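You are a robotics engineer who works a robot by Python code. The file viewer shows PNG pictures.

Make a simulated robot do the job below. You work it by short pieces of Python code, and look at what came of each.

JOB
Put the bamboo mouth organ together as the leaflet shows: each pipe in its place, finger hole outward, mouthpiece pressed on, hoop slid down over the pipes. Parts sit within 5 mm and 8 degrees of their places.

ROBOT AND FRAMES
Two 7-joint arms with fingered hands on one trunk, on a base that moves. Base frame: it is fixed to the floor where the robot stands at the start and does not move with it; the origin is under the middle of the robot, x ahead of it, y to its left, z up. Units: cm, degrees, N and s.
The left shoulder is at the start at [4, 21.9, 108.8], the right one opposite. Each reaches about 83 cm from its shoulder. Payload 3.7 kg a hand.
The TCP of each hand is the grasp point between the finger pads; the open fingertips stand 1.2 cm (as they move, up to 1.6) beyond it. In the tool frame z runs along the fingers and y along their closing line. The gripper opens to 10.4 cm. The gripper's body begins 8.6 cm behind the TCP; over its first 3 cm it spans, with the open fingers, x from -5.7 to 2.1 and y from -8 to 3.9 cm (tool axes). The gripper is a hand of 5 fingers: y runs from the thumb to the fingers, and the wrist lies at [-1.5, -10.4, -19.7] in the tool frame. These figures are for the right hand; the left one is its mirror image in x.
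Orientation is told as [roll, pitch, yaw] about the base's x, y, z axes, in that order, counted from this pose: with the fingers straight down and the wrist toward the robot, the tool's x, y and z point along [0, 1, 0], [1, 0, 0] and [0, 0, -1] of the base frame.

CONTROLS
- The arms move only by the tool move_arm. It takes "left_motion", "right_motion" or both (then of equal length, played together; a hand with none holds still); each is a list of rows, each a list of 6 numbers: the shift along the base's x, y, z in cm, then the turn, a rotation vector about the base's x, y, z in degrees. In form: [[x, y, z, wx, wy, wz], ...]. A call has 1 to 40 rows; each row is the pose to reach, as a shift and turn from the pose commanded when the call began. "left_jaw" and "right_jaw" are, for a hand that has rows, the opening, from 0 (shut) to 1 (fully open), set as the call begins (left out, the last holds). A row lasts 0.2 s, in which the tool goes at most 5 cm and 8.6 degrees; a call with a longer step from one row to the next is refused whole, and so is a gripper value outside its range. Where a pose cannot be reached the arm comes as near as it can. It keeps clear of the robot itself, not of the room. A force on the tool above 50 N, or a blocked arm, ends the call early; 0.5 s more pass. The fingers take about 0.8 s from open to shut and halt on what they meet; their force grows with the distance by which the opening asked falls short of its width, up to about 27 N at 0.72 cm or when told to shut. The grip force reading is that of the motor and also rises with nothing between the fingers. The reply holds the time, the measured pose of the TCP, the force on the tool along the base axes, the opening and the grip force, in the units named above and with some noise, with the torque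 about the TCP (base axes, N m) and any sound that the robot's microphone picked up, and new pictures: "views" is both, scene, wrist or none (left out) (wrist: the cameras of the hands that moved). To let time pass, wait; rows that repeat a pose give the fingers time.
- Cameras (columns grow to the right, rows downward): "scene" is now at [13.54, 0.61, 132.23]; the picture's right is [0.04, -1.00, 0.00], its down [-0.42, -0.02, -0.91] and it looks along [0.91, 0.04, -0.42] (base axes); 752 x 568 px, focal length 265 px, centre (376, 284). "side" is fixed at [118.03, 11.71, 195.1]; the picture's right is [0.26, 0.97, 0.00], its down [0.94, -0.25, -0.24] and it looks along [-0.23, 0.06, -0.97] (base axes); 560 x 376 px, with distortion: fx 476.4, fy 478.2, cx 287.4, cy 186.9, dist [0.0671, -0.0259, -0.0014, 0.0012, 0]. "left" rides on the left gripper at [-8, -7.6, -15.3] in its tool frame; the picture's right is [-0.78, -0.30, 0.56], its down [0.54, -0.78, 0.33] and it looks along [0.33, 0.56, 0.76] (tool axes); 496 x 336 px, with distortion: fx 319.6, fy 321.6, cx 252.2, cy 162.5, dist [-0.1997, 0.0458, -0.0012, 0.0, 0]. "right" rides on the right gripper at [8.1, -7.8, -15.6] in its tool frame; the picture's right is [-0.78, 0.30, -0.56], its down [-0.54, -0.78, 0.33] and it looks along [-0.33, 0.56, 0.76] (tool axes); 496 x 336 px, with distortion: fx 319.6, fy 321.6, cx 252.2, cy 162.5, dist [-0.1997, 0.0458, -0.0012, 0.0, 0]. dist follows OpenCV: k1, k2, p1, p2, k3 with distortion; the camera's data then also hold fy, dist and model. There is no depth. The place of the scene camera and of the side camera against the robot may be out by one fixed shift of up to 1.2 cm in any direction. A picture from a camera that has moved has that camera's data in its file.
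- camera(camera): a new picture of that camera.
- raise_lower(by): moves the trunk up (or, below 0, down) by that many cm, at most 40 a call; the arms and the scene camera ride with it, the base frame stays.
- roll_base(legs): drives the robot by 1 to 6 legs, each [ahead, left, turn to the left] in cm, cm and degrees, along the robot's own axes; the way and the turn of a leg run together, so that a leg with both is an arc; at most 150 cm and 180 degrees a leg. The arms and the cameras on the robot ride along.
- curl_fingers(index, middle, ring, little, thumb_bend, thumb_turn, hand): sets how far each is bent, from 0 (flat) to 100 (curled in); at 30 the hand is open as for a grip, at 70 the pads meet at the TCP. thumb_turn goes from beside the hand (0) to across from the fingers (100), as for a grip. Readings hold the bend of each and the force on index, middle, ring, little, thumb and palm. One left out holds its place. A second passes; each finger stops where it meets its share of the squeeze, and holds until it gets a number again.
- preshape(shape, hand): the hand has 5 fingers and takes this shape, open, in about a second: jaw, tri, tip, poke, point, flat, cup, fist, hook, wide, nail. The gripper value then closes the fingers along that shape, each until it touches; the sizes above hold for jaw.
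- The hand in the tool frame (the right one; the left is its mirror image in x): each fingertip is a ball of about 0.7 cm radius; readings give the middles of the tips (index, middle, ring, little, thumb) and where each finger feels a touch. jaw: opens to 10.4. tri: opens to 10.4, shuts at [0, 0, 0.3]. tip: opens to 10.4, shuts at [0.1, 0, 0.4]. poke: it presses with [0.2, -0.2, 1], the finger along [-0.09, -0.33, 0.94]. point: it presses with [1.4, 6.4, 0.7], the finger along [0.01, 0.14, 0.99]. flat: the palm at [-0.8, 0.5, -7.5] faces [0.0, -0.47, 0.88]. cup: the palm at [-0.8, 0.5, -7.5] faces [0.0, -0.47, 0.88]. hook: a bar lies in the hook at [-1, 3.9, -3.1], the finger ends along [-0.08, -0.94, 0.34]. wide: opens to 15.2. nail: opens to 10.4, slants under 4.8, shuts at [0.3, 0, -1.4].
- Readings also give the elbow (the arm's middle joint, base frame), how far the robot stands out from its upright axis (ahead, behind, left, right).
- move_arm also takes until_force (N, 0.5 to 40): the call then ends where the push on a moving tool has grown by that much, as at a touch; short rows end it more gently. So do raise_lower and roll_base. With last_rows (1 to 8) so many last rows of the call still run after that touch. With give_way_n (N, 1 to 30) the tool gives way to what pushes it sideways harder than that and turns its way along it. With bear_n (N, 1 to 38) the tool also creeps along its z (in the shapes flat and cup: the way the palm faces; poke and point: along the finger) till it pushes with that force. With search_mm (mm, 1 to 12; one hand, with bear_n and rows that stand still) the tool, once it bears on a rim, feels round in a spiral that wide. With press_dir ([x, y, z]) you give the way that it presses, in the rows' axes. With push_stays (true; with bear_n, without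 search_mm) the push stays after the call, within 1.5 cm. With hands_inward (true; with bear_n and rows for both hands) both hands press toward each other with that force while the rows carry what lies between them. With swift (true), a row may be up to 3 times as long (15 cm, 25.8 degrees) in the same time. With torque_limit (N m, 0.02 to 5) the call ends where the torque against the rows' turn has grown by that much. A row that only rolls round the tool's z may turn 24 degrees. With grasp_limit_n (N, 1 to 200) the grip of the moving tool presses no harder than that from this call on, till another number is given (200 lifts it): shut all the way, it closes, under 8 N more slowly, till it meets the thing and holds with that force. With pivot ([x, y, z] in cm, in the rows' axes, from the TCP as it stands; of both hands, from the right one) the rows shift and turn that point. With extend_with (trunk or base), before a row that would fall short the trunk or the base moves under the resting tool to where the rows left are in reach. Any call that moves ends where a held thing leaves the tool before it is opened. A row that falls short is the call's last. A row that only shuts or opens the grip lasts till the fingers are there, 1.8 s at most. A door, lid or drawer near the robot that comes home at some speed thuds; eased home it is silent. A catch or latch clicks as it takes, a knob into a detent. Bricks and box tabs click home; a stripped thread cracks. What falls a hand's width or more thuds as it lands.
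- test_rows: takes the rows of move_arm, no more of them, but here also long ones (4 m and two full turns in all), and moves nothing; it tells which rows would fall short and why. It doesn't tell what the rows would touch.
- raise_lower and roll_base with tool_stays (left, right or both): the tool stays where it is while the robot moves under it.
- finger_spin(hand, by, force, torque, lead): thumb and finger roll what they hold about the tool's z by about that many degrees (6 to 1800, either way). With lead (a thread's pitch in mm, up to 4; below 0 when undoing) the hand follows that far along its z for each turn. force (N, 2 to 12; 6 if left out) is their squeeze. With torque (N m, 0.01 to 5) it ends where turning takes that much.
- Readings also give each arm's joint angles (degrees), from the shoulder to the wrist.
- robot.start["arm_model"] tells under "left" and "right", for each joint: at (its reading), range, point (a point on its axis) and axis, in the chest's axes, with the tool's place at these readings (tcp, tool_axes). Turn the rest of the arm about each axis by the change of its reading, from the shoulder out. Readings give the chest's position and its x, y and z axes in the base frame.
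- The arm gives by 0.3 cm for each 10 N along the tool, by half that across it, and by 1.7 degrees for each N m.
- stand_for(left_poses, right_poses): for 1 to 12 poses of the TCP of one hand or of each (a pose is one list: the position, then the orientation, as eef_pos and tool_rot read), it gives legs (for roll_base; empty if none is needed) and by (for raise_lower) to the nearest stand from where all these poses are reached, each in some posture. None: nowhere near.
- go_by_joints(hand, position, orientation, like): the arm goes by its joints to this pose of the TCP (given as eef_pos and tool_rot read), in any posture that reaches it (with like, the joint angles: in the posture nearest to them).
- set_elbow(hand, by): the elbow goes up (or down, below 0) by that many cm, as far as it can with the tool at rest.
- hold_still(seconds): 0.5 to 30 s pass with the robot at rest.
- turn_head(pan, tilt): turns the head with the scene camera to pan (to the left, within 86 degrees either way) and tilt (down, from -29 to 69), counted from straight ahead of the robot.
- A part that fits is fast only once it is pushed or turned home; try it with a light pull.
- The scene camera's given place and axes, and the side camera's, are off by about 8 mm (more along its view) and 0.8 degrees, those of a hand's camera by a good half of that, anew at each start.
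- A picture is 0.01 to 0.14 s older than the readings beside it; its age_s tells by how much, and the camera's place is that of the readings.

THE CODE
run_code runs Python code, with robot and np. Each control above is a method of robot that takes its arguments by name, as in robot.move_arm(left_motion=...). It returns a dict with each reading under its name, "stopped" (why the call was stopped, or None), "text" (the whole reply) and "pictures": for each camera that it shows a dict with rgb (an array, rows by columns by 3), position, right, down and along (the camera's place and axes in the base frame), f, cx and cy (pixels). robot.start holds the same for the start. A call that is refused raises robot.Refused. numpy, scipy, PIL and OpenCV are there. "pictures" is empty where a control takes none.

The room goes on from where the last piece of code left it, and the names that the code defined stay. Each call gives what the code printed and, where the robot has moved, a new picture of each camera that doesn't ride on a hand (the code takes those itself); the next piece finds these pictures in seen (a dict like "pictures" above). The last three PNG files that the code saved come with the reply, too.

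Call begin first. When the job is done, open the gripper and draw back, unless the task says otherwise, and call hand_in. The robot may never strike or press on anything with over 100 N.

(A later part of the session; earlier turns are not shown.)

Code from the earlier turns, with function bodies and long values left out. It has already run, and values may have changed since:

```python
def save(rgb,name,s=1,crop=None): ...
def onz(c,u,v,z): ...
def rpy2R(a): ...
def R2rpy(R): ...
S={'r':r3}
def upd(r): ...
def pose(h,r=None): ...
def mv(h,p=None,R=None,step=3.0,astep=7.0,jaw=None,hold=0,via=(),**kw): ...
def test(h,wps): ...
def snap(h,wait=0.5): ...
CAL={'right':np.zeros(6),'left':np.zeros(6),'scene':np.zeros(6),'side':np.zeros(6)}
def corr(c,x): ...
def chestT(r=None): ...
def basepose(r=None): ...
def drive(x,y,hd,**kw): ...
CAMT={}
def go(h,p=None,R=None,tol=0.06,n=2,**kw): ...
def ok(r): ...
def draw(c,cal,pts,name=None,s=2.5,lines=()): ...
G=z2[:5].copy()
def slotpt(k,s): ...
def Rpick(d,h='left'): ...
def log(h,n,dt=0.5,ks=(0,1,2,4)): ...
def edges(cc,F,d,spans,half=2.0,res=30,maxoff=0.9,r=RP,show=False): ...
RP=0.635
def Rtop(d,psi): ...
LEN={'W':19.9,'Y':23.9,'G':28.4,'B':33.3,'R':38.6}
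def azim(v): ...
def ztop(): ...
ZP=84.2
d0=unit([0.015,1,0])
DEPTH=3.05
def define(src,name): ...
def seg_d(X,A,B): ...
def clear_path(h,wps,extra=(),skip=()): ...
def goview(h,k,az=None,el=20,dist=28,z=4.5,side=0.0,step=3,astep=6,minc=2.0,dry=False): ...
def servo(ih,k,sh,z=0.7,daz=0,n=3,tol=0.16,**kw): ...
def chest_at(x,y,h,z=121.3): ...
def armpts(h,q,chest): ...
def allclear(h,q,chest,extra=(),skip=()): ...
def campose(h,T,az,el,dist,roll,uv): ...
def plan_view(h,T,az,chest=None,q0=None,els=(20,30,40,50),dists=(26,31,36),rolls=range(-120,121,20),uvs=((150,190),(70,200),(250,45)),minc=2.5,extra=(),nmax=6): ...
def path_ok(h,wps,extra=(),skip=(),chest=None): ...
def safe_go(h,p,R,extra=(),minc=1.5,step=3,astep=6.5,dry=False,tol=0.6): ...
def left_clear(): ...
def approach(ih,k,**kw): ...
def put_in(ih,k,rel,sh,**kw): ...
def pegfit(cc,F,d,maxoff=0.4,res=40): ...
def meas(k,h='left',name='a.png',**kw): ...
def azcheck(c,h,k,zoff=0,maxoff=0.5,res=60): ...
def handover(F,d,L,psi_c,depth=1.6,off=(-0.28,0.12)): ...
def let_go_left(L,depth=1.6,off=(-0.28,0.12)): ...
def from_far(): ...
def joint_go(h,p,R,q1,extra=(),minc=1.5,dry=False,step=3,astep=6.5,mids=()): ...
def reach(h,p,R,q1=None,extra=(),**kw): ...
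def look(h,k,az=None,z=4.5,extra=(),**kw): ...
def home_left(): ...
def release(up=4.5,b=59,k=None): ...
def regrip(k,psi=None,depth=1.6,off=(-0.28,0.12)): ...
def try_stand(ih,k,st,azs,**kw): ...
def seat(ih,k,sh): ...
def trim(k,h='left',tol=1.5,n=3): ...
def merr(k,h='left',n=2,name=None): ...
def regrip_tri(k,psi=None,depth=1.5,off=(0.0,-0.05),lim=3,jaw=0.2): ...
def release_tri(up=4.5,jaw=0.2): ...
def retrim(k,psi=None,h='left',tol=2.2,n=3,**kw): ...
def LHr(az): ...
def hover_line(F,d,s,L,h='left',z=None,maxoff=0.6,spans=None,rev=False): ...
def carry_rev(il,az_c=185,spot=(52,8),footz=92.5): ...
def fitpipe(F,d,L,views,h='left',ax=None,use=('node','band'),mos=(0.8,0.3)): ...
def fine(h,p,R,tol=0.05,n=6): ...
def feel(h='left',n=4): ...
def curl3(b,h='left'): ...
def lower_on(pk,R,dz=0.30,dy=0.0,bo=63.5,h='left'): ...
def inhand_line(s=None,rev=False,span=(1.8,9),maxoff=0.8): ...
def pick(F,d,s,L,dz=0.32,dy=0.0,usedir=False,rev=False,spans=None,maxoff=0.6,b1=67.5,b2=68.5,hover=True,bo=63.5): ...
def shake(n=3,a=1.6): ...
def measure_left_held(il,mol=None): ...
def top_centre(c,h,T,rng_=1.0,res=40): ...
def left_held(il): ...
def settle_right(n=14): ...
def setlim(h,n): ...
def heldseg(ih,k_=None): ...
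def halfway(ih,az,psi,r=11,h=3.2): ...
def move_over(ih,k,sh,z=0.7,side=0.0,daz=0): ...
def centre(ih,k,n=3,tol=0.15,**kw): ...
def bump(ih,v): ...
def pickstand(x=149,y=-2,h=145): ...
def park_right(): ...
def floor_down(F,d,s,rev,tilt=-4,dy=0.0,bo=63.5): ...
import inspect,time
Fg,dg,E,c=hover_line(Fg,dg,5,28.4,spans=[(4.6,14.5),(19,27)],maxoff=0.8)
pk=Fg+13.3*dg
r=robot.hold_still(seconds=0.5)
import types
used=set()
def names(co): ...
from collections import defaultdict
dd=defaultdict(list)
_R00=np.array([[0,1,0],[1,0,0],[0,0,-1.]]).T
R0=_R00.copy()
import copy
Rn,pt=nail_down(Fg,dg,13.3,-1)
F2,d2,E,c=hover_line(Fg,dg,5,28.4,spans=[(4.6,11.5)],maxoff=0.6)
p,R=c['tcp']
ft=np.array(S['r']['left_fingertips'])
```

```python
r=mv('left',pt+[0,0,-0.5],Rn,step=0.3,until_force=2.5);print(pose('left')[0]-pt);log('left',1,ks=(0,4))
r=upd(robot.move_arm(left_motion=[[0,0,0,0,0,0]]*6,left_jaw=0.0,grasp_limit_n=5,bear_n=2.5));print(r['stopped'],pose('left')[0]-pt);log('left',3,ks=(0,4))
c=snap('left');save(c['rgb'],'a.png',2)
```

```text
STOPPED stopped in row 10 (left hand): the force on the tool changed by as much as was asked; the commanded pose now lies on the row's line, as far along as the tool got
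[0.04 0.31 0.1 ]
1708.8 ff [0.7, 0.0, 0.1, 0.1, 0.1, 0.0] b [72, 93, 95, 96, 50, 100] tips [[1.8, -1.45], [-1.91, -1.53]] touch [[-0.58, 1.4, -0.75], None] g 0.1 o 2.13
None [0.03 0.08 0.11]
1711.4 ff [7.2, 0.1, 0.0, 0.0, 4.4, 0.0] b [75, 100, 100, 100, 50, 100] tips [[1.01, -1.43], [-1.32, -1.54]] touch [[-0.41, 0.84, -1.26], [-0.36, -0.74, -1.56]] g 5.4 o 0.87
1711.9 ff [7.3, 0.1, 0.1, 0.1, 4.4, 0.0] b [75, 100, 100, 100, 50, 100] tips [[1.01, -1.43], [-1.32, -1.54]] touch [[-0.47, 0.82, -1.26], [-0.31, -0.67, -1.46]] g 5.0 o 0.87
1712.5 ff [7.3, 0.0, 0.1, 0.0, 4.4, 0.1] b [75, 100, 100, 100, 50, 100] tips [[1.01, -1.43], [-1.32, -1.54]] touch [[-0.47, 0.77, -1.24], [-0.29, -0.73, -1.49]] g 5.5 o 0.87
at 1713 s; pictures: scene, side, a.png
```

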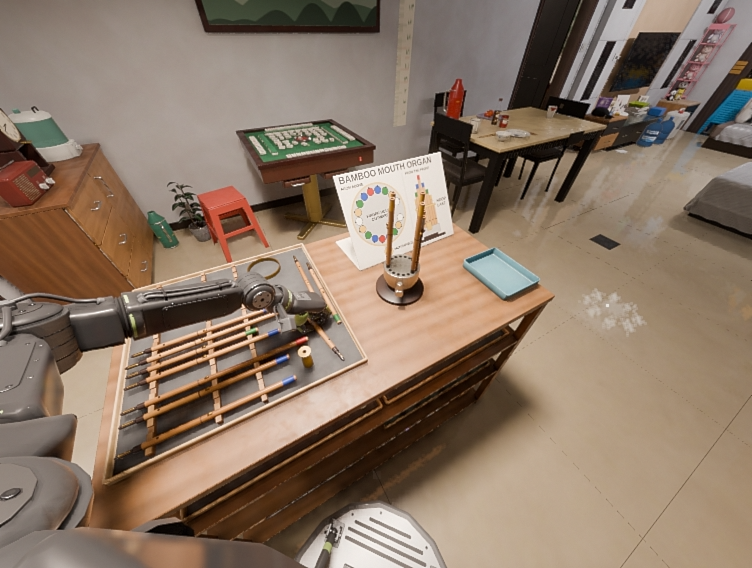

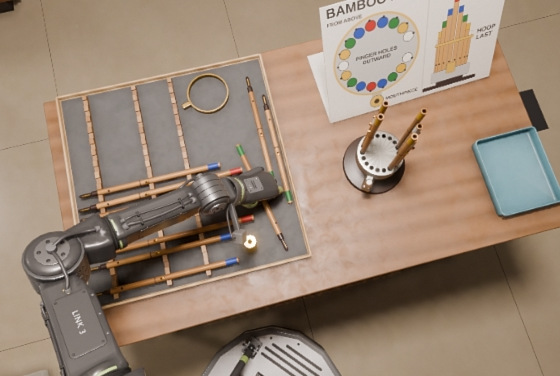

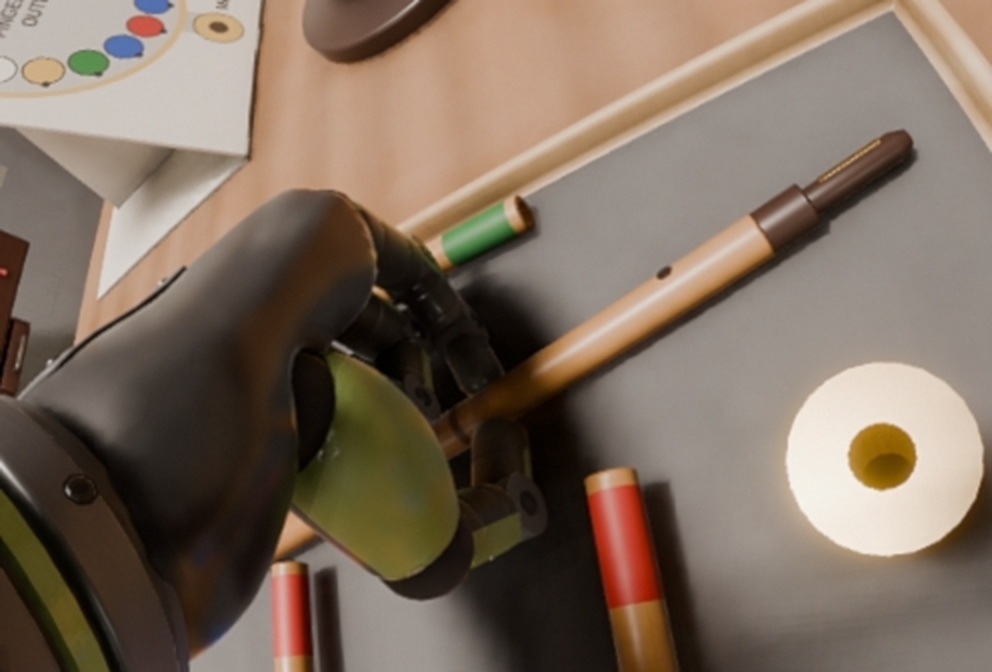

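```python
p,R=pose('left');ok(mv('left',p+[0,0,0.9],Rn,step=0.3));log('left',8,dt=0.7,ks=(0,4))
c=snap('left');p,R=c['tcp'];Pc=p+R@[-0.2,-0.15,-1.45]
E=edges(corr(c,CAL['left']),Pc,R[:,0],[(-8.5,-1.8)],maxoff=0.8,show=True);print(E['off'],E['w'])
draw(c,CAL['left'],[Pc+s*R[:,0] for s in (-13.3,-9,-6.4,0,1,12)],'a.png',2)
```

```text
1714.7 ff [3.6, 0.1, 0.0, 0.0, 3.6, 0.0] b [74, 100, 100, 100, 50, 100] tips [[0.98, -1.34], [-1.32, -1.54]] touch [[-0.26, 0.52, -1.41], [-0.31, -0.7, -1.54]] g 5.2 o 0.86
1715.4 ff [3.5, 0.0, 0.0, 0.1, 3.4, 0.0] b [74, 100, 100, 100, 50, 100] tips [[0.98, -1.34], [-1.32, -1.54]] touch [[-0.3, 0.47, -1.41], [-0.34, -0.73, -1.41]] g 4.9 o 0.86
1716.1 ff [3.6, 0.0, 0.0, 0.0, 3.5, 0.1] b [74, 100, 100, 100, 50, 100] tips [[0.98, -1.34], [-1.32, -1.54]] touch [[-0.28, 0.57, -1.41], [-0.25, -0.66, -1.45]] g 5.2 o 0.86
1716.8 ff [3.5, 0.0, 0.1, 0.0, 3.4, 0.0] b [74, 100, 100, 100, 50, 100] tips [[0.98, -1.34], [-1.32, -1.54]] touch [[-0.32, 0.44, -1.35], [-0.28, -0.68, -1.53]] g 4.7 o 0.86
1717.5 ff [4.2, 0.1, 0.0, 0.0, 4.1, 0.1] b [75, 100, 100, 100, 50, 100] tips [[1.01, -1.35], [-1.32, -1.54]] touch [[-0.4, 0.52, -1.56], [-0.31, -0.72, -1.45]] g 5.1 o 0.86
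1718.2 ff [4.2, 0.0, 0.0, 0.0, 4.1, 0.1] b [75, 100, 100, 100, 50, 100] tips [[1.01, -1.35], [-1.32, -1.54]] touch [[-0.37, 0.5, -1.5], [-0.3, -0.63, -1.51]] g 5.0 o 0.86
1718.9 ff [4.2, 0.1, 0.0, 0.1, 4.3, 0.0] b [75, 100, 100, 100, 50, 100] tips [[1.01, -1.35], [-1.32, -1.54]] touch [[-0.41, 0.49, -1.5], [-0.26, -0.67, -1.5]] g 5.1 o 0.86
1719.6 ff [4.2, 0.0, 0.1, 0.0, 4.2, 0.0] b [75, 100, 100, 100, 50, 100] tips [[1.01, -1.35], [-1.32, -1.54]] touch [[-0.42, 0.46, -1.43], [-0.26, -0.69, -1.44]] g 4.8 o 0.86
(np.float64(-0.09599999999999942), np.float64(-0.057999999999999385)) [0.65 0.64]
at 1720 s; pictures: scene, side, a.png
```

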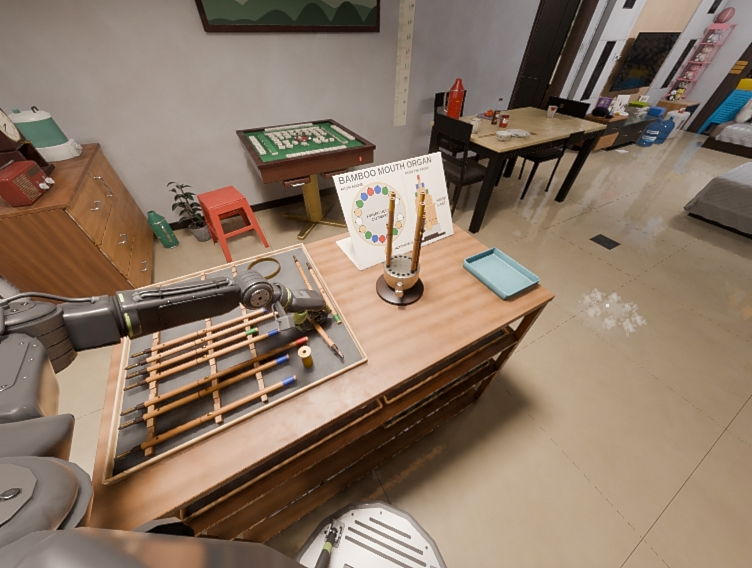

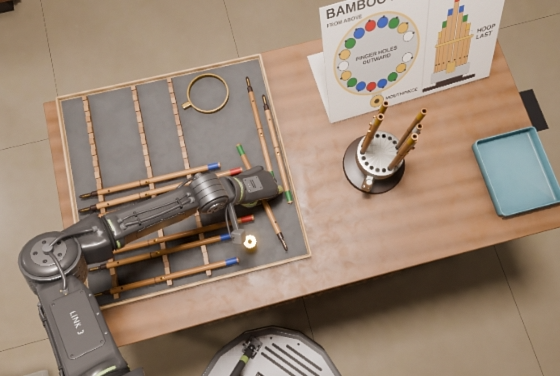

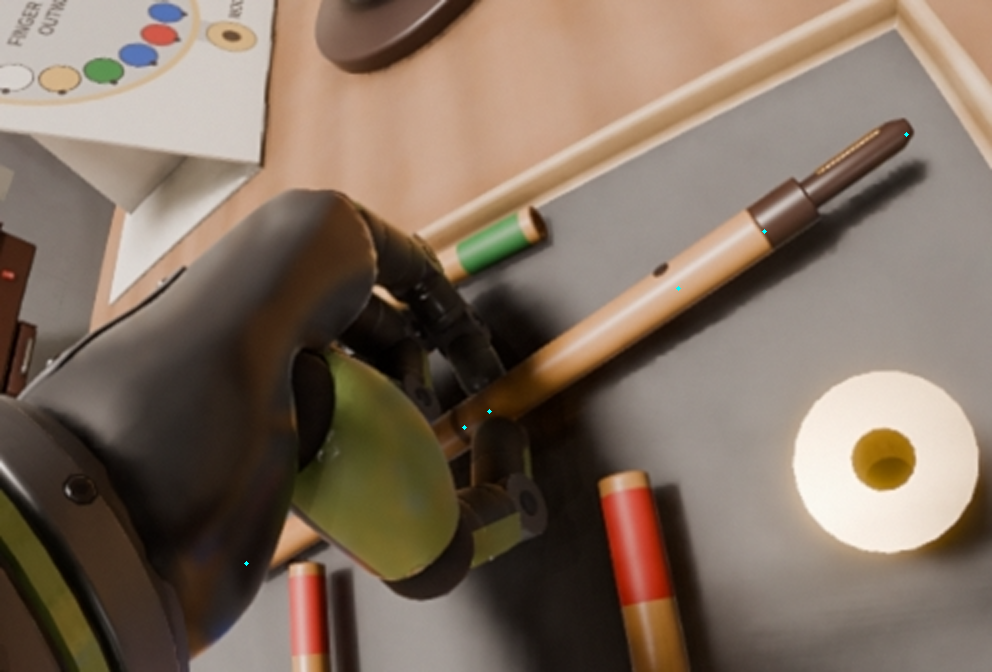

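```python
NC=np.array([-0.2,-0.15,-1.5])
def nheld(): 
    ff=S['r']['left_finger forces'];return ff[0]>1.5 and ff[4]>1.5
p,R=pose('left');up=np.array([p[0],p[1],89.3-1.5]);ok(mv('left',up,Rn,step=0.8));print(nheld())
Rt=Rpick(-d0);tgt=slotpt(12,13.3)-Rt@NC;print(d0,tgt,azim(Rt[:,1]))
m=np.array([93.5,-3,up[2]]);Rm=Rtop([0,0,1],55)
wps=[(m,Rm),(np.array([tgt[0],tgt[1],up[2]-1.5]),Rt),(tgt+[0,0,2.2],Rt)]
t=test('left',wps+[(tgt,Rt)])['text'].split('\n')[0];print(t)
if t.startswith('every'):
    ok(mv('left',*wps[-1],via=wps[:-1],step=1.2,astep=4));log('left',2,ks=(0,4))
    c=snap('left');p,R=c['tcp'];Pc=p+R@NC
    E=edges(corr(c,CAL['left']),Pc,R[:,0],[(-8.5,-1.8)],maxoff=0.8,show=True);print(E['off'],E['w'])
    draw(c,CAL['left'],[Pc+s*R[:,0] for s in (-13.3,-9,-6.4,0,1,12)],'a.png',2,lines=[[slotpt(k_,s) for s in range(0,30,2)] for k_ in (11,12,13)])
```

```text
True
[0.01 1.   0.  ] [ 93.92 -16.18  82.7 ] 359.14062775635534
every row is in reach
1728.6 ff [4.2, 0.0, 0.1, 0.0, 4.2, 0.0] b [75, 100, 100, 100, 50, 100] tips [[0.99, -1.41], [-1.42, -1.34]] touch [[-0.43, 0.48, -1.37], [-0.22, -0.8, -1.4]] g 4.7 o 0.79
1729.1 ff [4.2, 0.0, 0.0, 0.0, 4.2, 0.1] b [75, 100, 100, 100, 50, 100] tips [[0.99, -1.41], [-1.42, -1.34]] touch [[-0.42, 0.52, -1.36], [-0.24, -0.87, -1.36]] g 5.5 o 0.79
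(np.float64(-0.46499999999999975), np.float64(-0.2709999999999996)) [0.61 0.64]
at 1730 s; pictures: scene, side, a.png
```

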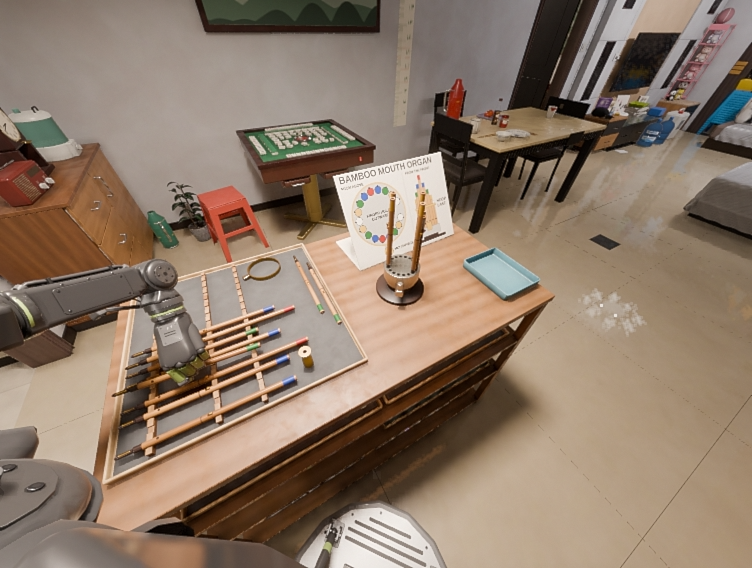

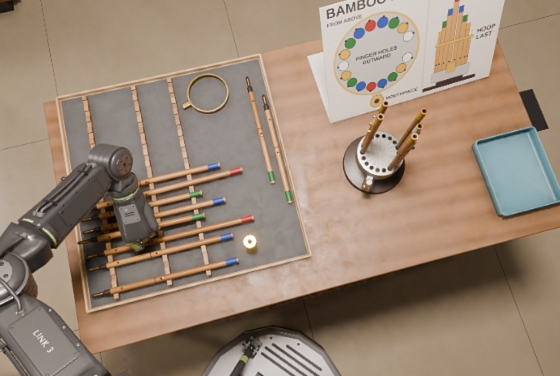

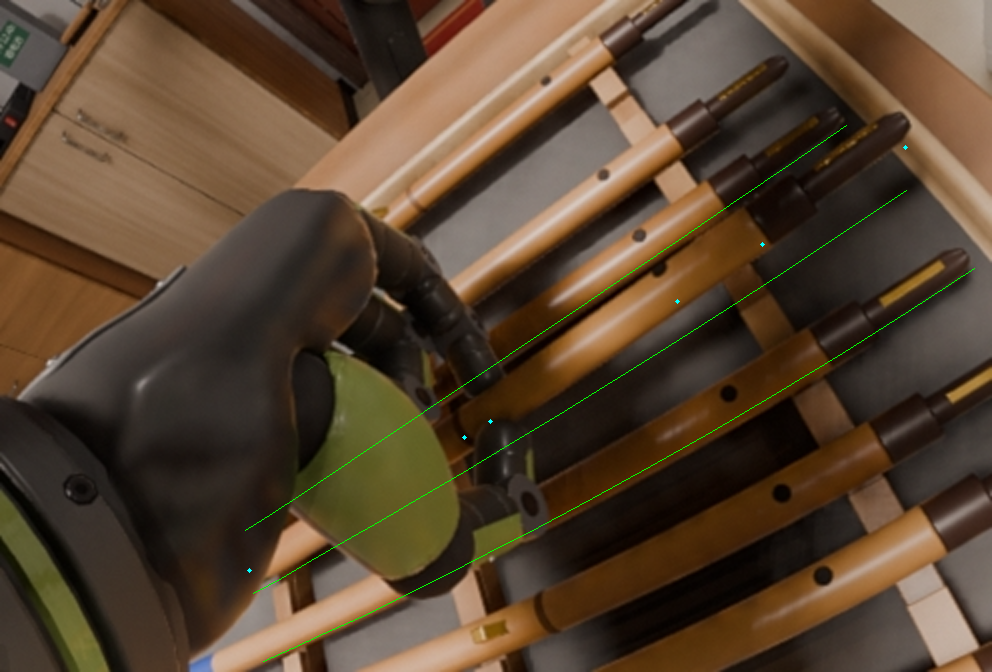

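```python
cc=corr(c,CAL['left'])
def onplane(E,z): 
    pl=lambda P:E['cam']+(P-E['cam'])*(z-E['cam'][2])/(P[2]-E['cam'][2]);return pl(E['Pa']),pl(E['Pb'])
for k_,sp in ((10,(4.6,13)),(11,(4.6,12)),(14,(4.6,11))):
    E_=edges(cc,slotpt(k_,0),d0,[sp],maxoff=0.8);a_,b_=onplane(E_,84.2);print(k_,a_-slotpt(k_,E_['sa']),b_-slotpt(k_,E_['sb']),E_['w'])
print(p+R@NC-slotpt(12,13.3), [R.T@(x_-p) for x_ in (E['Pa'],E['Pb'])], R.T@(cc['position']-p))
```

```text
10 [ 0.42 -0.01  0.  ] [0.45 0.02 0.  ] [0.63 0.65]
11 [ 0.46 -0.01  0.  ] [0.49 0.05 0.  ] [0.64 0.66]
14 [ 0.68 -0.02  0.  ] [0.68 0.1  0.  ] [0.55 0.56]
[-0.1  -0.05  2.13] [array([-8.7 ,  0.26, -1.73]), array([-2.1 ,  0.09, -1.63])] [ -8.3   -8.43 -16.38]
at 1730 s; pictures: none, as the robot has not moved
```

```python
tg=slotpt(12,13.3)+[0.47,0,0.1]-Rt@np.array([-0.2,-0.1,-1.8])
ok(go('left',tg+[0,0,1.6],Rt,tol=0.08))
r=mv('left',tg+[0,0,-0.1],Rt,step=0.2,until_force=1.2);print(pose('left')[0]-tg);log('left',2,ks=(0,4));print(S['r']['left_mean force'])
c=snap('left');p,R=c['tcp']
draw(c,CAL['left'],[],'a.png',2,lines=[[slotpt(k_,s)+[0.47,0,0] for s in range(0,30,2)] for k_ in (11,12,13)])
```

```text
STOPPED stopped in row 3 (left hand): the force on the tool changed by as much as was asked; the commanded pose now lies on the row's line, as far along as the tool got
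[-0.12  0.02  1.42]
1732.8 ff [4.3, 0.0, 0.0, 0.0, 4.3, 0.0] b [75, 100, 100, 100, 50, 100] tips [[0.96, -1.46], [-1.29, -1.43]] touch [[-0.39, 0.56, -1.35], [-0.33, -0.61, -1.49]] g 5.0 o 0.76
1733.3 ff [4.3, 0.0, 0.0, 0.1, 4.3, 0.1] b [75, 100, 100, 100, 50, 100] tips [[0.96, -1.46], [-1.29, -1.43]] touch [[-0.39, 0.55, -1.41], [-0.34, -0.74, -1.43]] g 4.7 o 0.76
[-0.25, 0.15, -0.1]
at 1734 s; pictures: scene, side, a.png
```

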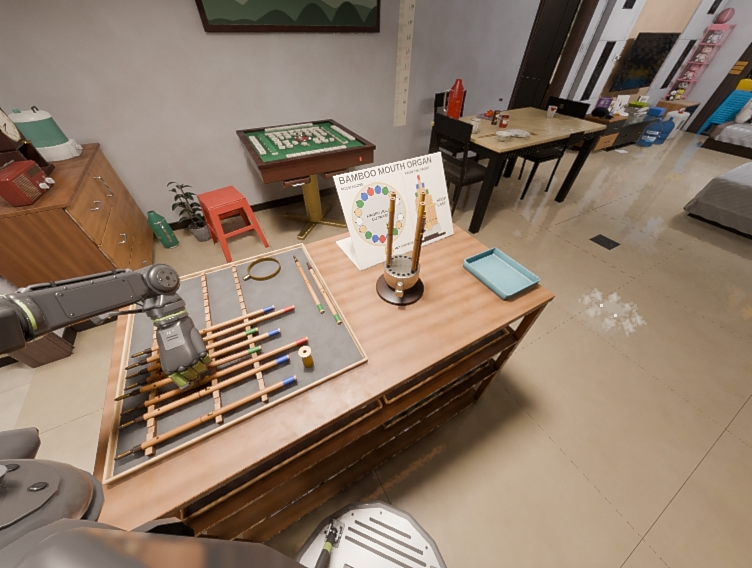

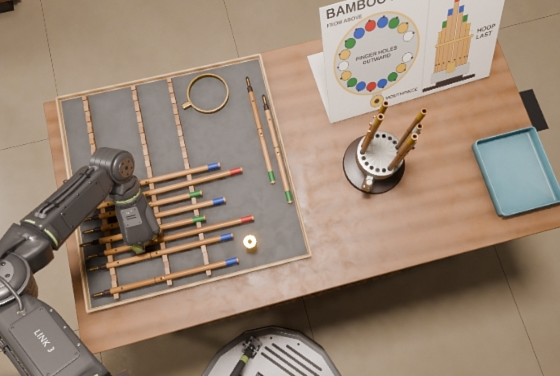

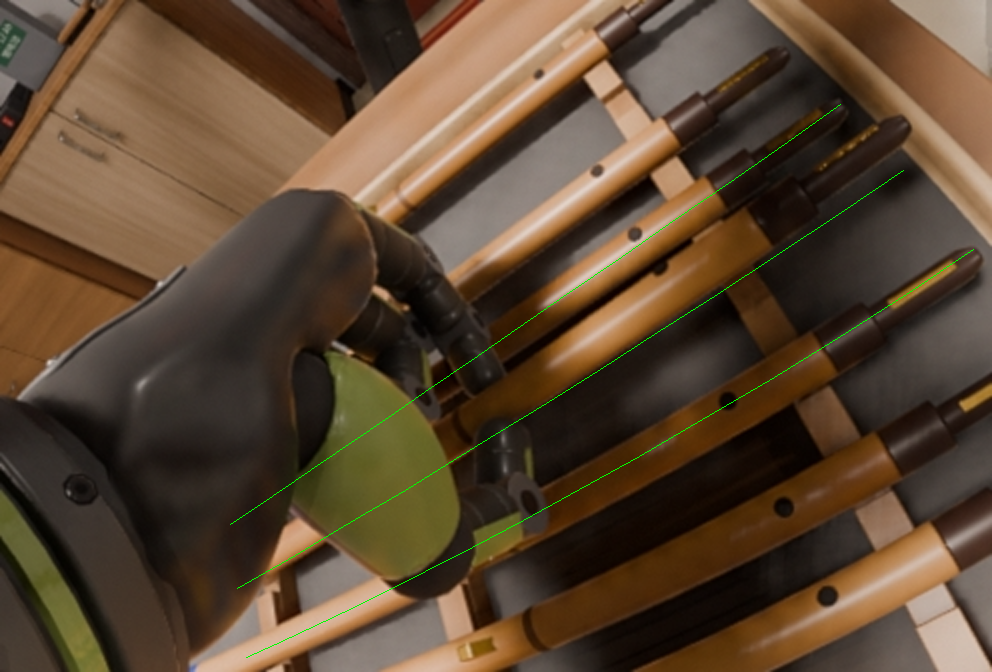

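```python
define('''def nail_lower(tg,Rt,z0=1.0,z1=-0.45,fmax=0.7):
    for dz in np.arange(z0,z1,-0.2):
        mv('left',tg+[0,0,dz],Rt,step=0.4,until_force=3,hold=0);r=upd(robot.hold_still(seconds=0.6));f=r['left_mean force']
        print(round(dz,2),pose('left')[0]-tg,f,r['left_finger forces'][0],r['left_finger forces'][4],r['left_fingertips'][0][1:],r['left_fingertips'][4][1:])
        if f[2]>fmax: break
''','nail_lower')
nail_lower(tg,Rt)
c=snap('left');p,R=c['tcp']
draw(c,CAL['left'],[],'a.png',2,lines=[[slotpt(k_,s)+[0.47,0,0] for s in range(0,30,2)] for k_ in (11,12,13)])
```

```text
STOPPED stopped in row 2 (left hand): the force on the tool changed by as much as was asked; the commanded pose now lies on the row's line, as far along as the tool got
1.0 [-0.09 -0.09  1.51] [0.05, 0.26, 0.49] 6.0 4.3 [0.96, -1.46] [-1.29, -1.43]
STOPPED stopped in row 2 (left hand): the force on the tool changed by as much as was asked; the commanded pose now lies on the row's line, as far along as the tool got
0.8 [-0.07 -0.08  1.49] [0.3, -0.06, 1.02] 5.6 4.4 [0.98, -1.32] [-1.29, -1.43]
at 1738 s; pictures: scene, side, a.png
```

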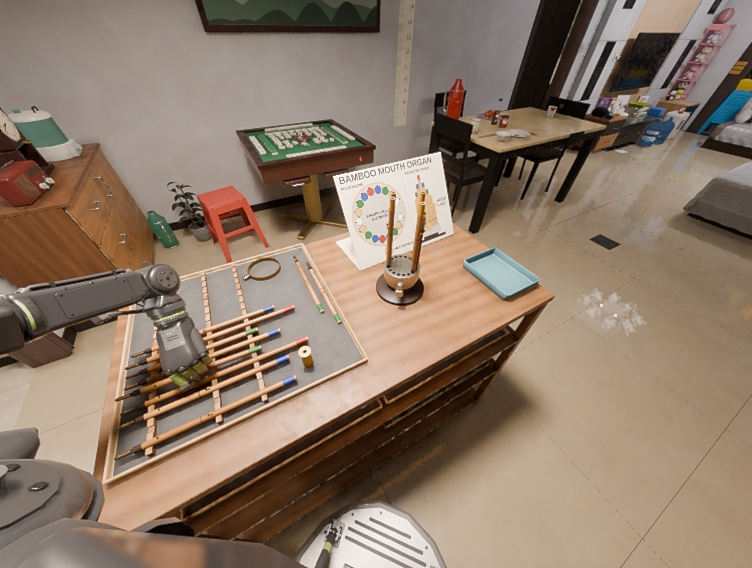

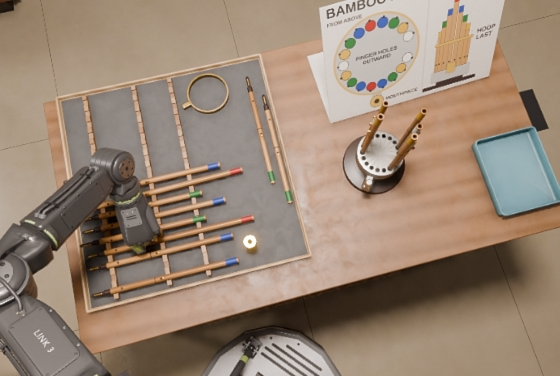

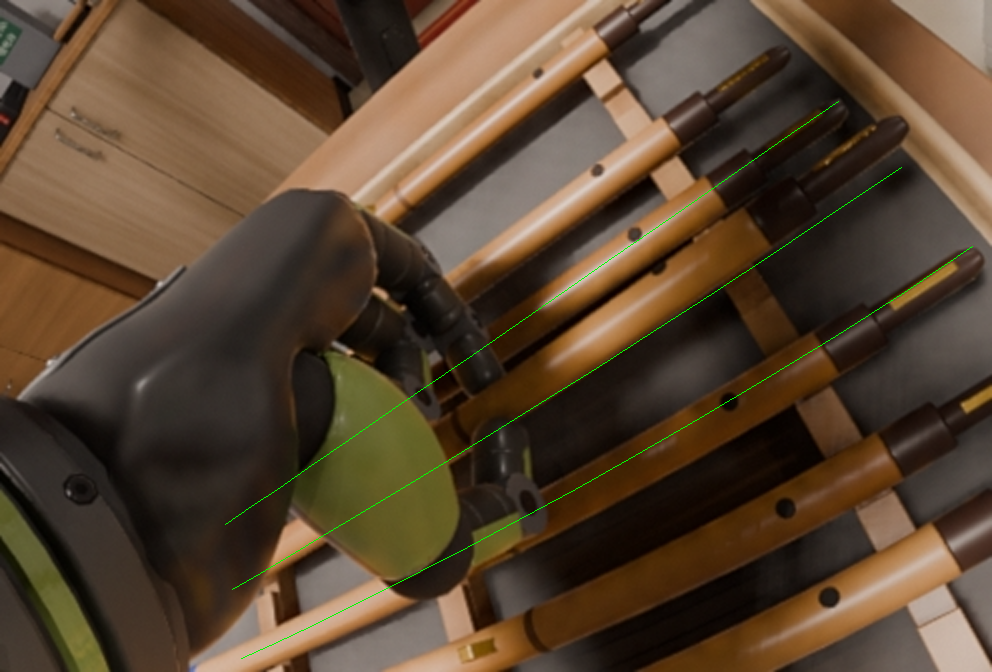

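```python
p,R=pose('left');ok(mv('left',np.array([p[0],p[1],87.0]),Rt,step=0.8));log('left',1,ks=(0,4))
Rt2=Rtop([0,0,1],0);T1=np.array([109,36,82.6])-Rt2@np.array([-0.2,-0.1,-1.8])
wps=[(np.array([109,-8,87.]),Rt2),(np.array([T1[0],T1[1],86.]),Rt2),(T1+[0,0,2.0],Rt2)]
print(path_ok('left',wps,skip=())[:3]);t=test('left',wps+[(T1,Rt2)])['text'].split('\n')[0];print(t)
q_=path_ok('left',wps)[3];print(allclear('left',q_,chestT(),(),()))
```

```text
1739.6 ff [4.1, 0.0, 0.0, 0.1, 4.2, 0.0] b [74, 100, 100, 100, 50, 100] tips [[0.98, -1.32], [-1.29, -1.43]] touch [[-0.29, 0.51, -1.44], [-0.35, -0.71, -1.46]] g 4.8 o 0.76
(np.float64(-0.9), np.float64(20.118527344382063), np.float64(3.2077331087682275))
left hand would fall short: row 2, 3, 4 (row 2: the arm is stretched; short by 1.4 cm and 0.0 degrees; the last pose is in reach with the trunk moved by -10.0 cm; with extend_with the robot looks for a place from which the rows are in reach)
{'pipes': np.float64(1.4816433754408807), 'chest': np.float64(1.4734142832198822), 'leaflet': np.float64(24.29399878432621), 'table': np.float64(-0.9)}
at 1740 s; pictures: scene, side
```

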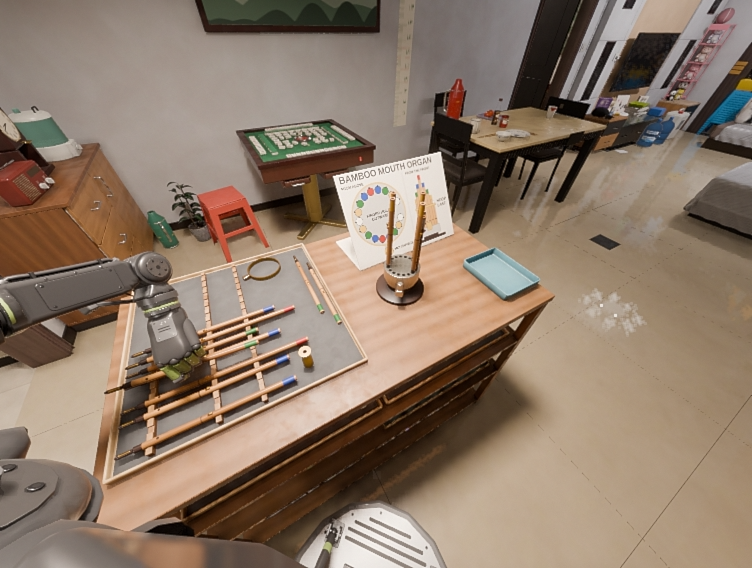

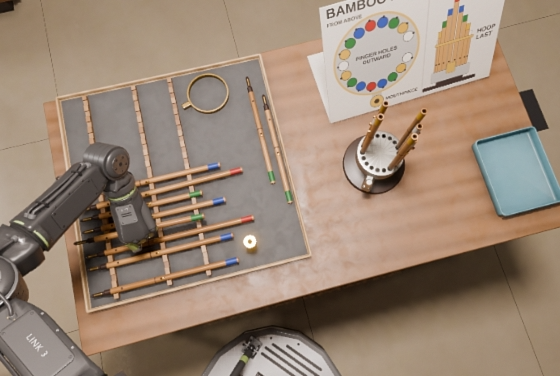

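```python
Rt2=Rtop([0,0,1],30);T1=np.array([107.8,34.5,82.6])-Rt2@np.array([-0.2,-0.1,-1.8])
ok(mv('left',np.array([107,-10,88.2]),Rtop([0,0,1],15),step=1.2,astep=4))
drive(149.8,13,132);print(basepose(),pose('left')[0]);log('left',1,ks=(0,4))
wps=[(np.array([T1[0],T1[1]-12,86.]),Rt2),(np.array([T1[0],T1[1],85.]),Rt2),(T1+[0,0,1.6],Rt2)]
print(path_ok('left',wps,skip=())[:3]);t=test('left',wps+[(T1,Rt2)])['text'].split('\n')[0];print(t)
q_=path_ok('left',wps)[3];cl=allclear('left',q_,chestT(),(),());print(cl)
if t.startswith('every') and cl['pipes']>2.5 and cl['chest']>1.5:
    ok(mv('left',*wps[-1],via=wps[:-1],step=1.2,astep=4));log('left',1,ks=(0,4))
    nail_lower(T1,Rt2,z0=1.0,z1=-0.6)
    c=snap('left');save(c['rgb'],'a.png',1.6)
```

```text
[149.46  13.18 131.9 ] [107.09   4.78  88.11]
1745.5 ff [5.1, 0.0, 0.0, 0.0, 5.1, 0.0] b [75, 100, 100, 100, 50, 100] tips [[0.9, -1.45], [-1.29, -1.43]] touch [[-0.4, 0.52, -1.38], [-0.31, -0.81, -1.44]] g 5.2 o 0.71
(np.float64(-1.1), np.float64(31.779734814135693), np.float64(1.3448329726426979e-06))
every row is in reach
{'pipes': np.float64(3.1003699708489365), 'chest': np.float64(-0.0066015734350788335), 'leaflet': np.float64(21.6635956408132), 'table': np.float64(-1.1)}
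at 1745 s; pictures: scene, side
```

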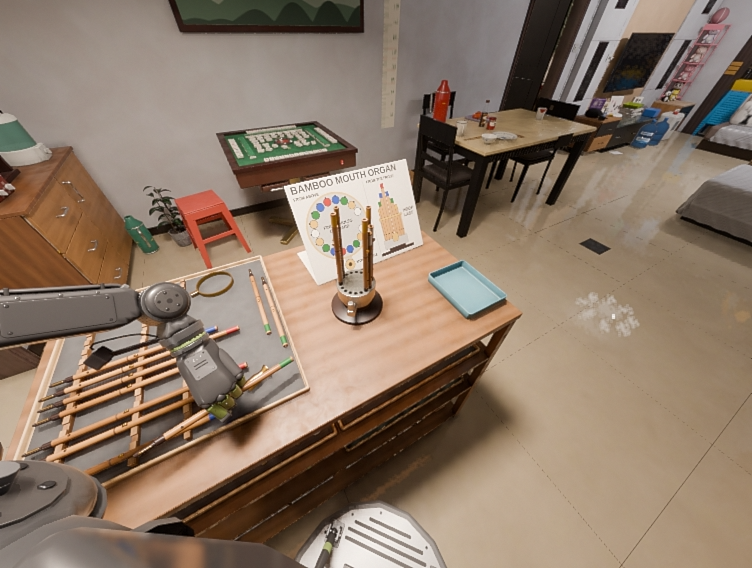

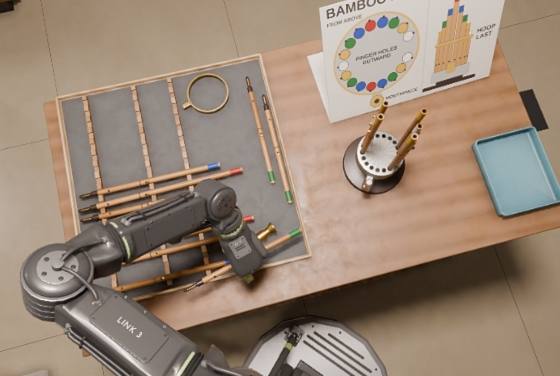

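```python
s_=seen['side'];save(s_['rgb'],'a.png',5,crop=(190,180,330,300))
c=snap('left');save(c['rgb'],'b.png',1.8)
save(seen['scene']['rgb'],'c.png',4,crop=(130,320,330,480))
print(S['r']['text'])
```

```text
t: 1746.0
left_eef_pos: [107.04, 4.7, 88.0]
left_tool_rot: [-0.1, -0.1, 14.8]
left_contact_force: [0.3, 0.5, -1.6]
left_mean force: [-0.09, 0.22, -0.32]
left_torque: [0.04, 0.0, -0.02]
left_opening: 0.71
left_grasp_force: 5.1
left_shape: nail
left_bend: [75.0, 100.0, 100.0, 100.0, 50.0, 100.0]
left_finger forces: [5.0, 0.0, 0.0, 0.0, 5.0, 0.1]
left_fingertips: [[-0.37, 0.9, -1.45], [0.77, -0.33, -5.72], [2.47, -0.54, -6.41], [3.72, -0.59, -6.88], [-0.35, -1.29, -1.43]]
left_touch: [[-0.41, 0.48, -1.33], -, -, -, [-0.28, -0.81, -1.48]]
left_joint angles: [33.0, 94.2, -65.2, 113.0, 120.1, -68.4, -112.9]
left_elbow: [106.76, -19.61, 122.96]
right_eef_pos: [159.61, 62.2, 119.84]
right_tool_rot: [-0.1, -0.1, 141.7]
right_contact_force: [0.2, -0.3, -0.4]
right_mean force: [-0.18, 0.51, -0.07]
right_torque: [-0.01, -0.01, 0.0]
right_opening: 1.84
right_grasp_force: 0.0
right_shape: tri
right_bend: [62.0, 62.0, 95.0, 96.0, 63.0, 100.0]
right_finger forces: [0.0, 0.1, 0.0, 0.1, 0.0, 0.1]
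right_fingertips: [[0.79, 1.75, 0.39], [-0.86, 1.75, 0.45], [-2.49, -0.64, -5.45], [-3.74, -0.91, -6.23], [0.02, -1.75, 0.27]]
right_joint angles: [86.5, 105.6, -48.0, 124.6, 105.4, -84.5, 14.0]
right_elbow: [191.18, 45.83, 123.88]
trunk travel left (down, up): [-46.0, 1.1]
robot x, y, heading: [149.46, 13.17, 131.9]
stands out: [35.9, 29.9, 59.8, 59.7]
chest position: [149.55, 12.95, 122.22]
chest axes: [[-0.6646, 0.7472, 0.0], [-0.7472, -0.6646, -0.0001], [-0.0001, -0.0001, 1.0]]
head pan, tilt: [20.0, 44.9]
stops so far: 1
at 1746 s; pictures: scene, side, a.png, b.png, c.png
```

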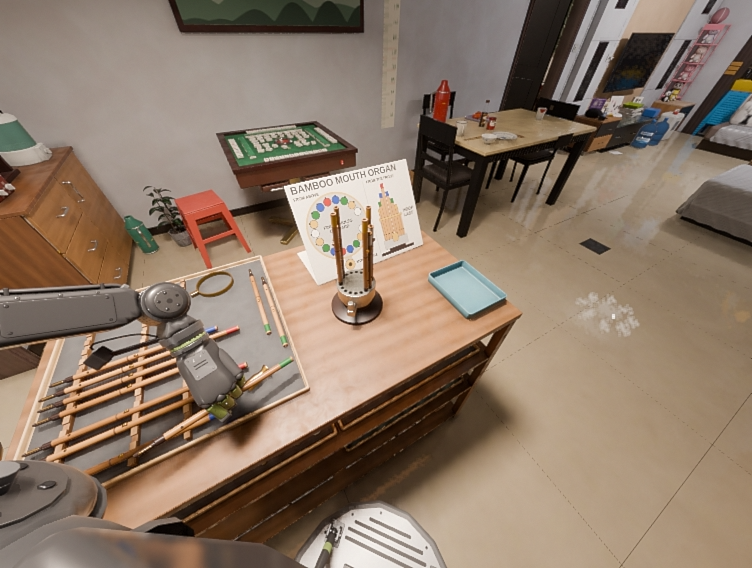

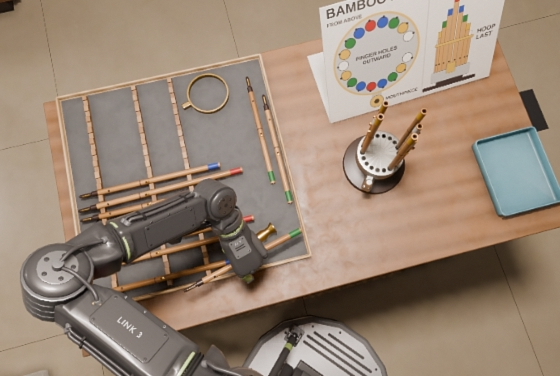

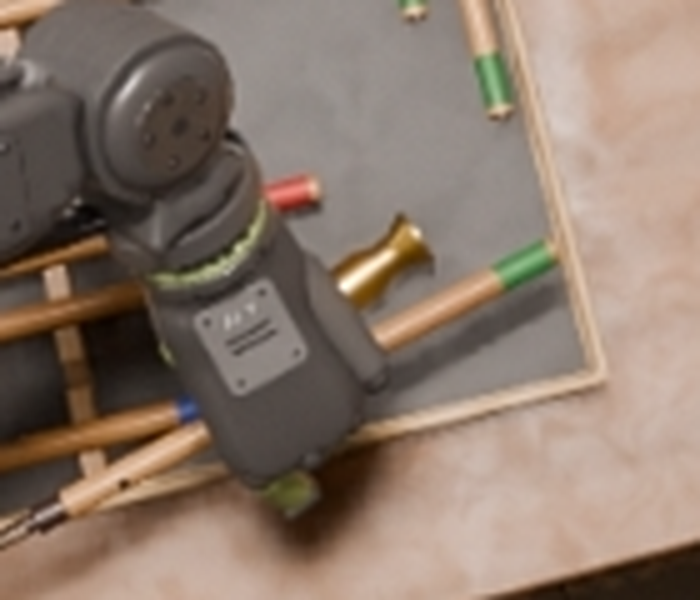

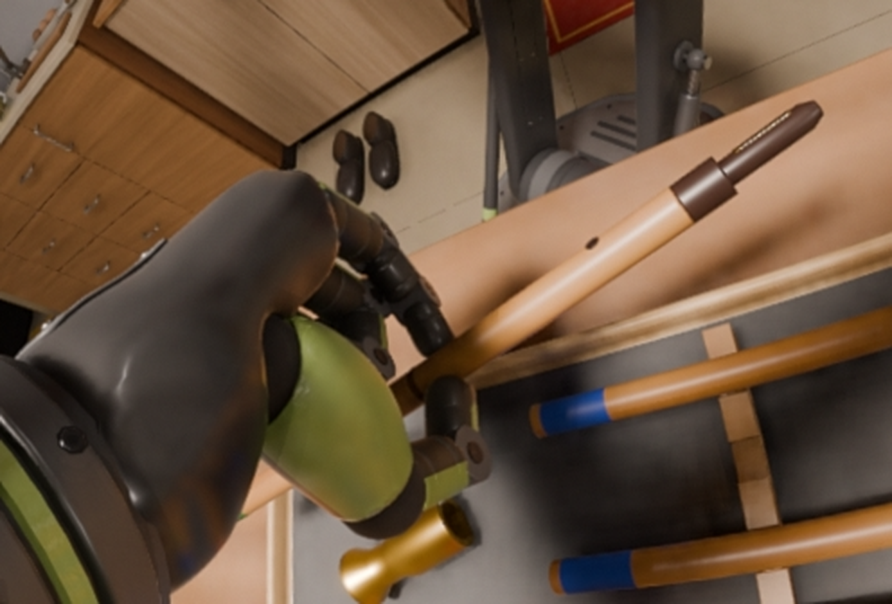

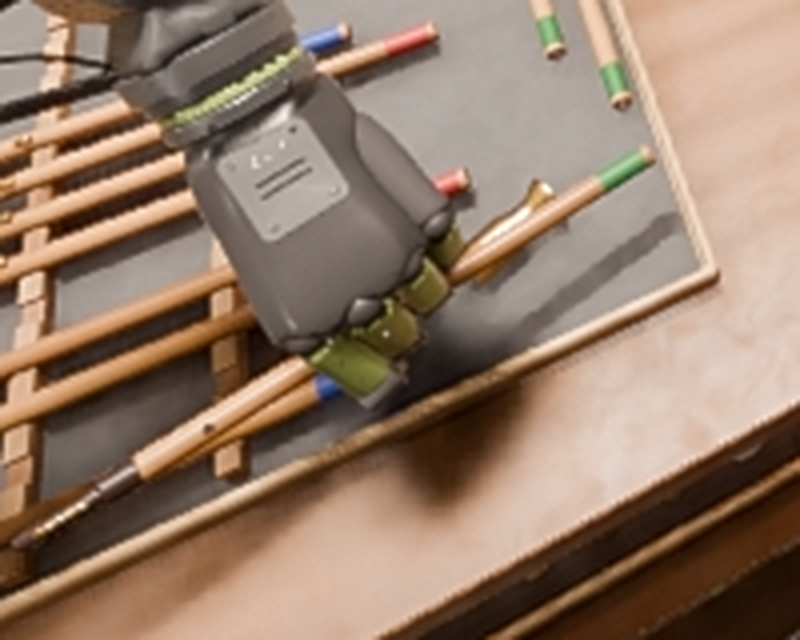

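```python
cc=corr(c,CAL['left'])
for nm,u,v,z in (('edge',430,245,82),('edge',880,55,82),('rim top',500,365,84.3),('rim top',880,240,84.3),('rim far',282,550,84.3),('mp foot',455,522,83.8),('mp flange',362,578,84.1)):
    print(nm,onz(cc,u/1.8,v/1.8,z))
for T_,psi in (((112.8,26),6),((112,27),10),((112.5,28),8)):
    Rt2=Rtop([0,0,1],psi);T1=np.array([T_[0],T_[1],82.6])-Rt2@np.array([-0.2,-0.1,-1.8])
    wps=[(np.array([T1[0],8,88.]),Rt2),(np.array([T1[0],T1[1],87.]),Rt2),(T1+[0,0,1.6],Rt2)]
    c_,mg,e,q_=path_ok('left',wps);print(T_,psi,mg,e,allclear('left',q_,chestT(),(),()),test('left',wps+[(T1,Rt2)])['text'].split('\n')[0])
```

```text
edge [117.27   9.44  82.  ]
edge [117.13 -13.85  82.  ]
rim top [108.54   4.95  84.3 ]
rim top [108.5   -9.81  84.3 ]
rim far [102.27  18.38  84.3 ]
mp foot [102.67   8.18  83.8 ]
mp flange [100.72  13.2   84.1 ]
(112.8, 26) 6 21.050030444940376 9.079613002227322e-07 {'pipes': np.float64(9.114221197169984), 'chest': np.float64(6.345482314260595), 'leaflet': np.float64(26.045736259469138), 'table': np.float64(-1.1)} every row is in reach
(112, 27) 10 22.30486338672513 9.269719467055606e-07 {'pipes': np.float64(8.319706716962603), 'chest': np.float64(5.785210868810605), 'leaflet': np.float64(25.287178586926167), 'table': np.float64(-1.1)} every row is in reach
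(112.5, 28) 8 21.4864611108827 8.972878493703455e-07 {'pipes': np.float64(7.858299038457018), 'chest': np.float64(5.196347055829882), 'leaflet': np.float64(25.485890406668563), 'table': np.float64(-1.1)} every row is in reach
at 1746 s; pictures: scene, side
```

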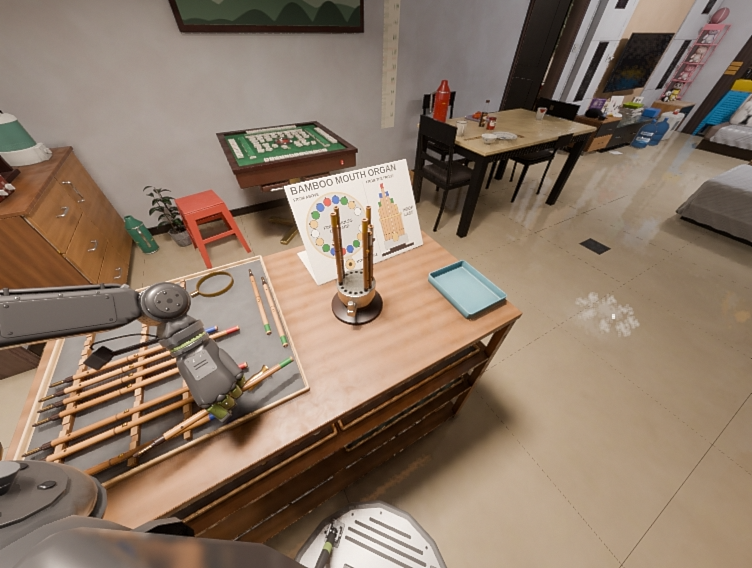

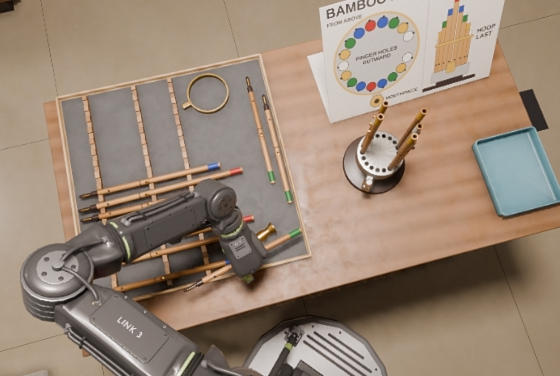

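```python
Rt2=Rtop([0,0,1],8);T1=np.array([111.5,29,82.6])-Rt2@np.array([-0.2,-0.1,-1.6])
wps=[(np.array([T1[0],8,88.]),Rt2),(np.array([T1[0],T1[1],86.]),Rt2),(T1+[0,0,1.8],Rt2)]
c_,mg,e,q_=path_ok('left',wps);cl=allclear('left',q_,chestT(),(),());print(cl)
assert cl['chest']>3
ok(mv('left',*wps[-1],via=wps[:-1],step=1.2,astep=4));log('left',1,ks=(0,4))
nail_lower(T1,Rt2,z0=1.2,z1=-0.6)
c=snap('left');save(c['rgb'],'a.png',1.6)
```

```text
{'pipes': np.float64(6.463527366002449), 'chest': np.float64(4.140648353807842), 'leaflet': np.float64(24.663698001057043), 'table': np.float64(-1.1)}
1752.7 ff [4.9, 0.1, 0.1, 0.0, 4.9, 0.0] b [75, 100, 100, 100, 50, 100] tips [[0.9, -1.45], [-1.29, -1.43]] touch [[-0.43, 0.52, -1.35], [-0.29, -0.89, -1.43]] g 5.2 o 0.71
1.2 [ 0.17 -0.05  1.23] [0.08, 0.3, 0.05] 4.9 4.9 [0.9, -1.45] [-1.29, -1.43]
1.0 [-0.04  0.12  1.11] [-0.05, -0.11, 0.01] 4.9 4.9 [0.9, -1.45] [-1.29, -1.43]
0.8 [-0.07 -0.    0.59] [0.11, 0.06, -0.25] 4.8 4.8 [0.9, -1.45] [-1.29, -1.43]
0.6 [ 0.03 -0.02  0.73] [-0.03, -0.1, -0.26] 5.0 4.8 [0.9, -1.45] [-1.29, -1.43]
0.4 [0.2  0.02 0.37] [-0.19, -0.06, 0.03] 5.0 4.9 [0.9, -1.45] [-1.29, -1.43]
0.2 [-0.08  0.02  0.31] [0.83, 0.38, 2.41] 6.8 5.0 [0.9, -1.45] [-1.28, -1.54]
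at 1761 s; pictures: scene, side, a.png
```

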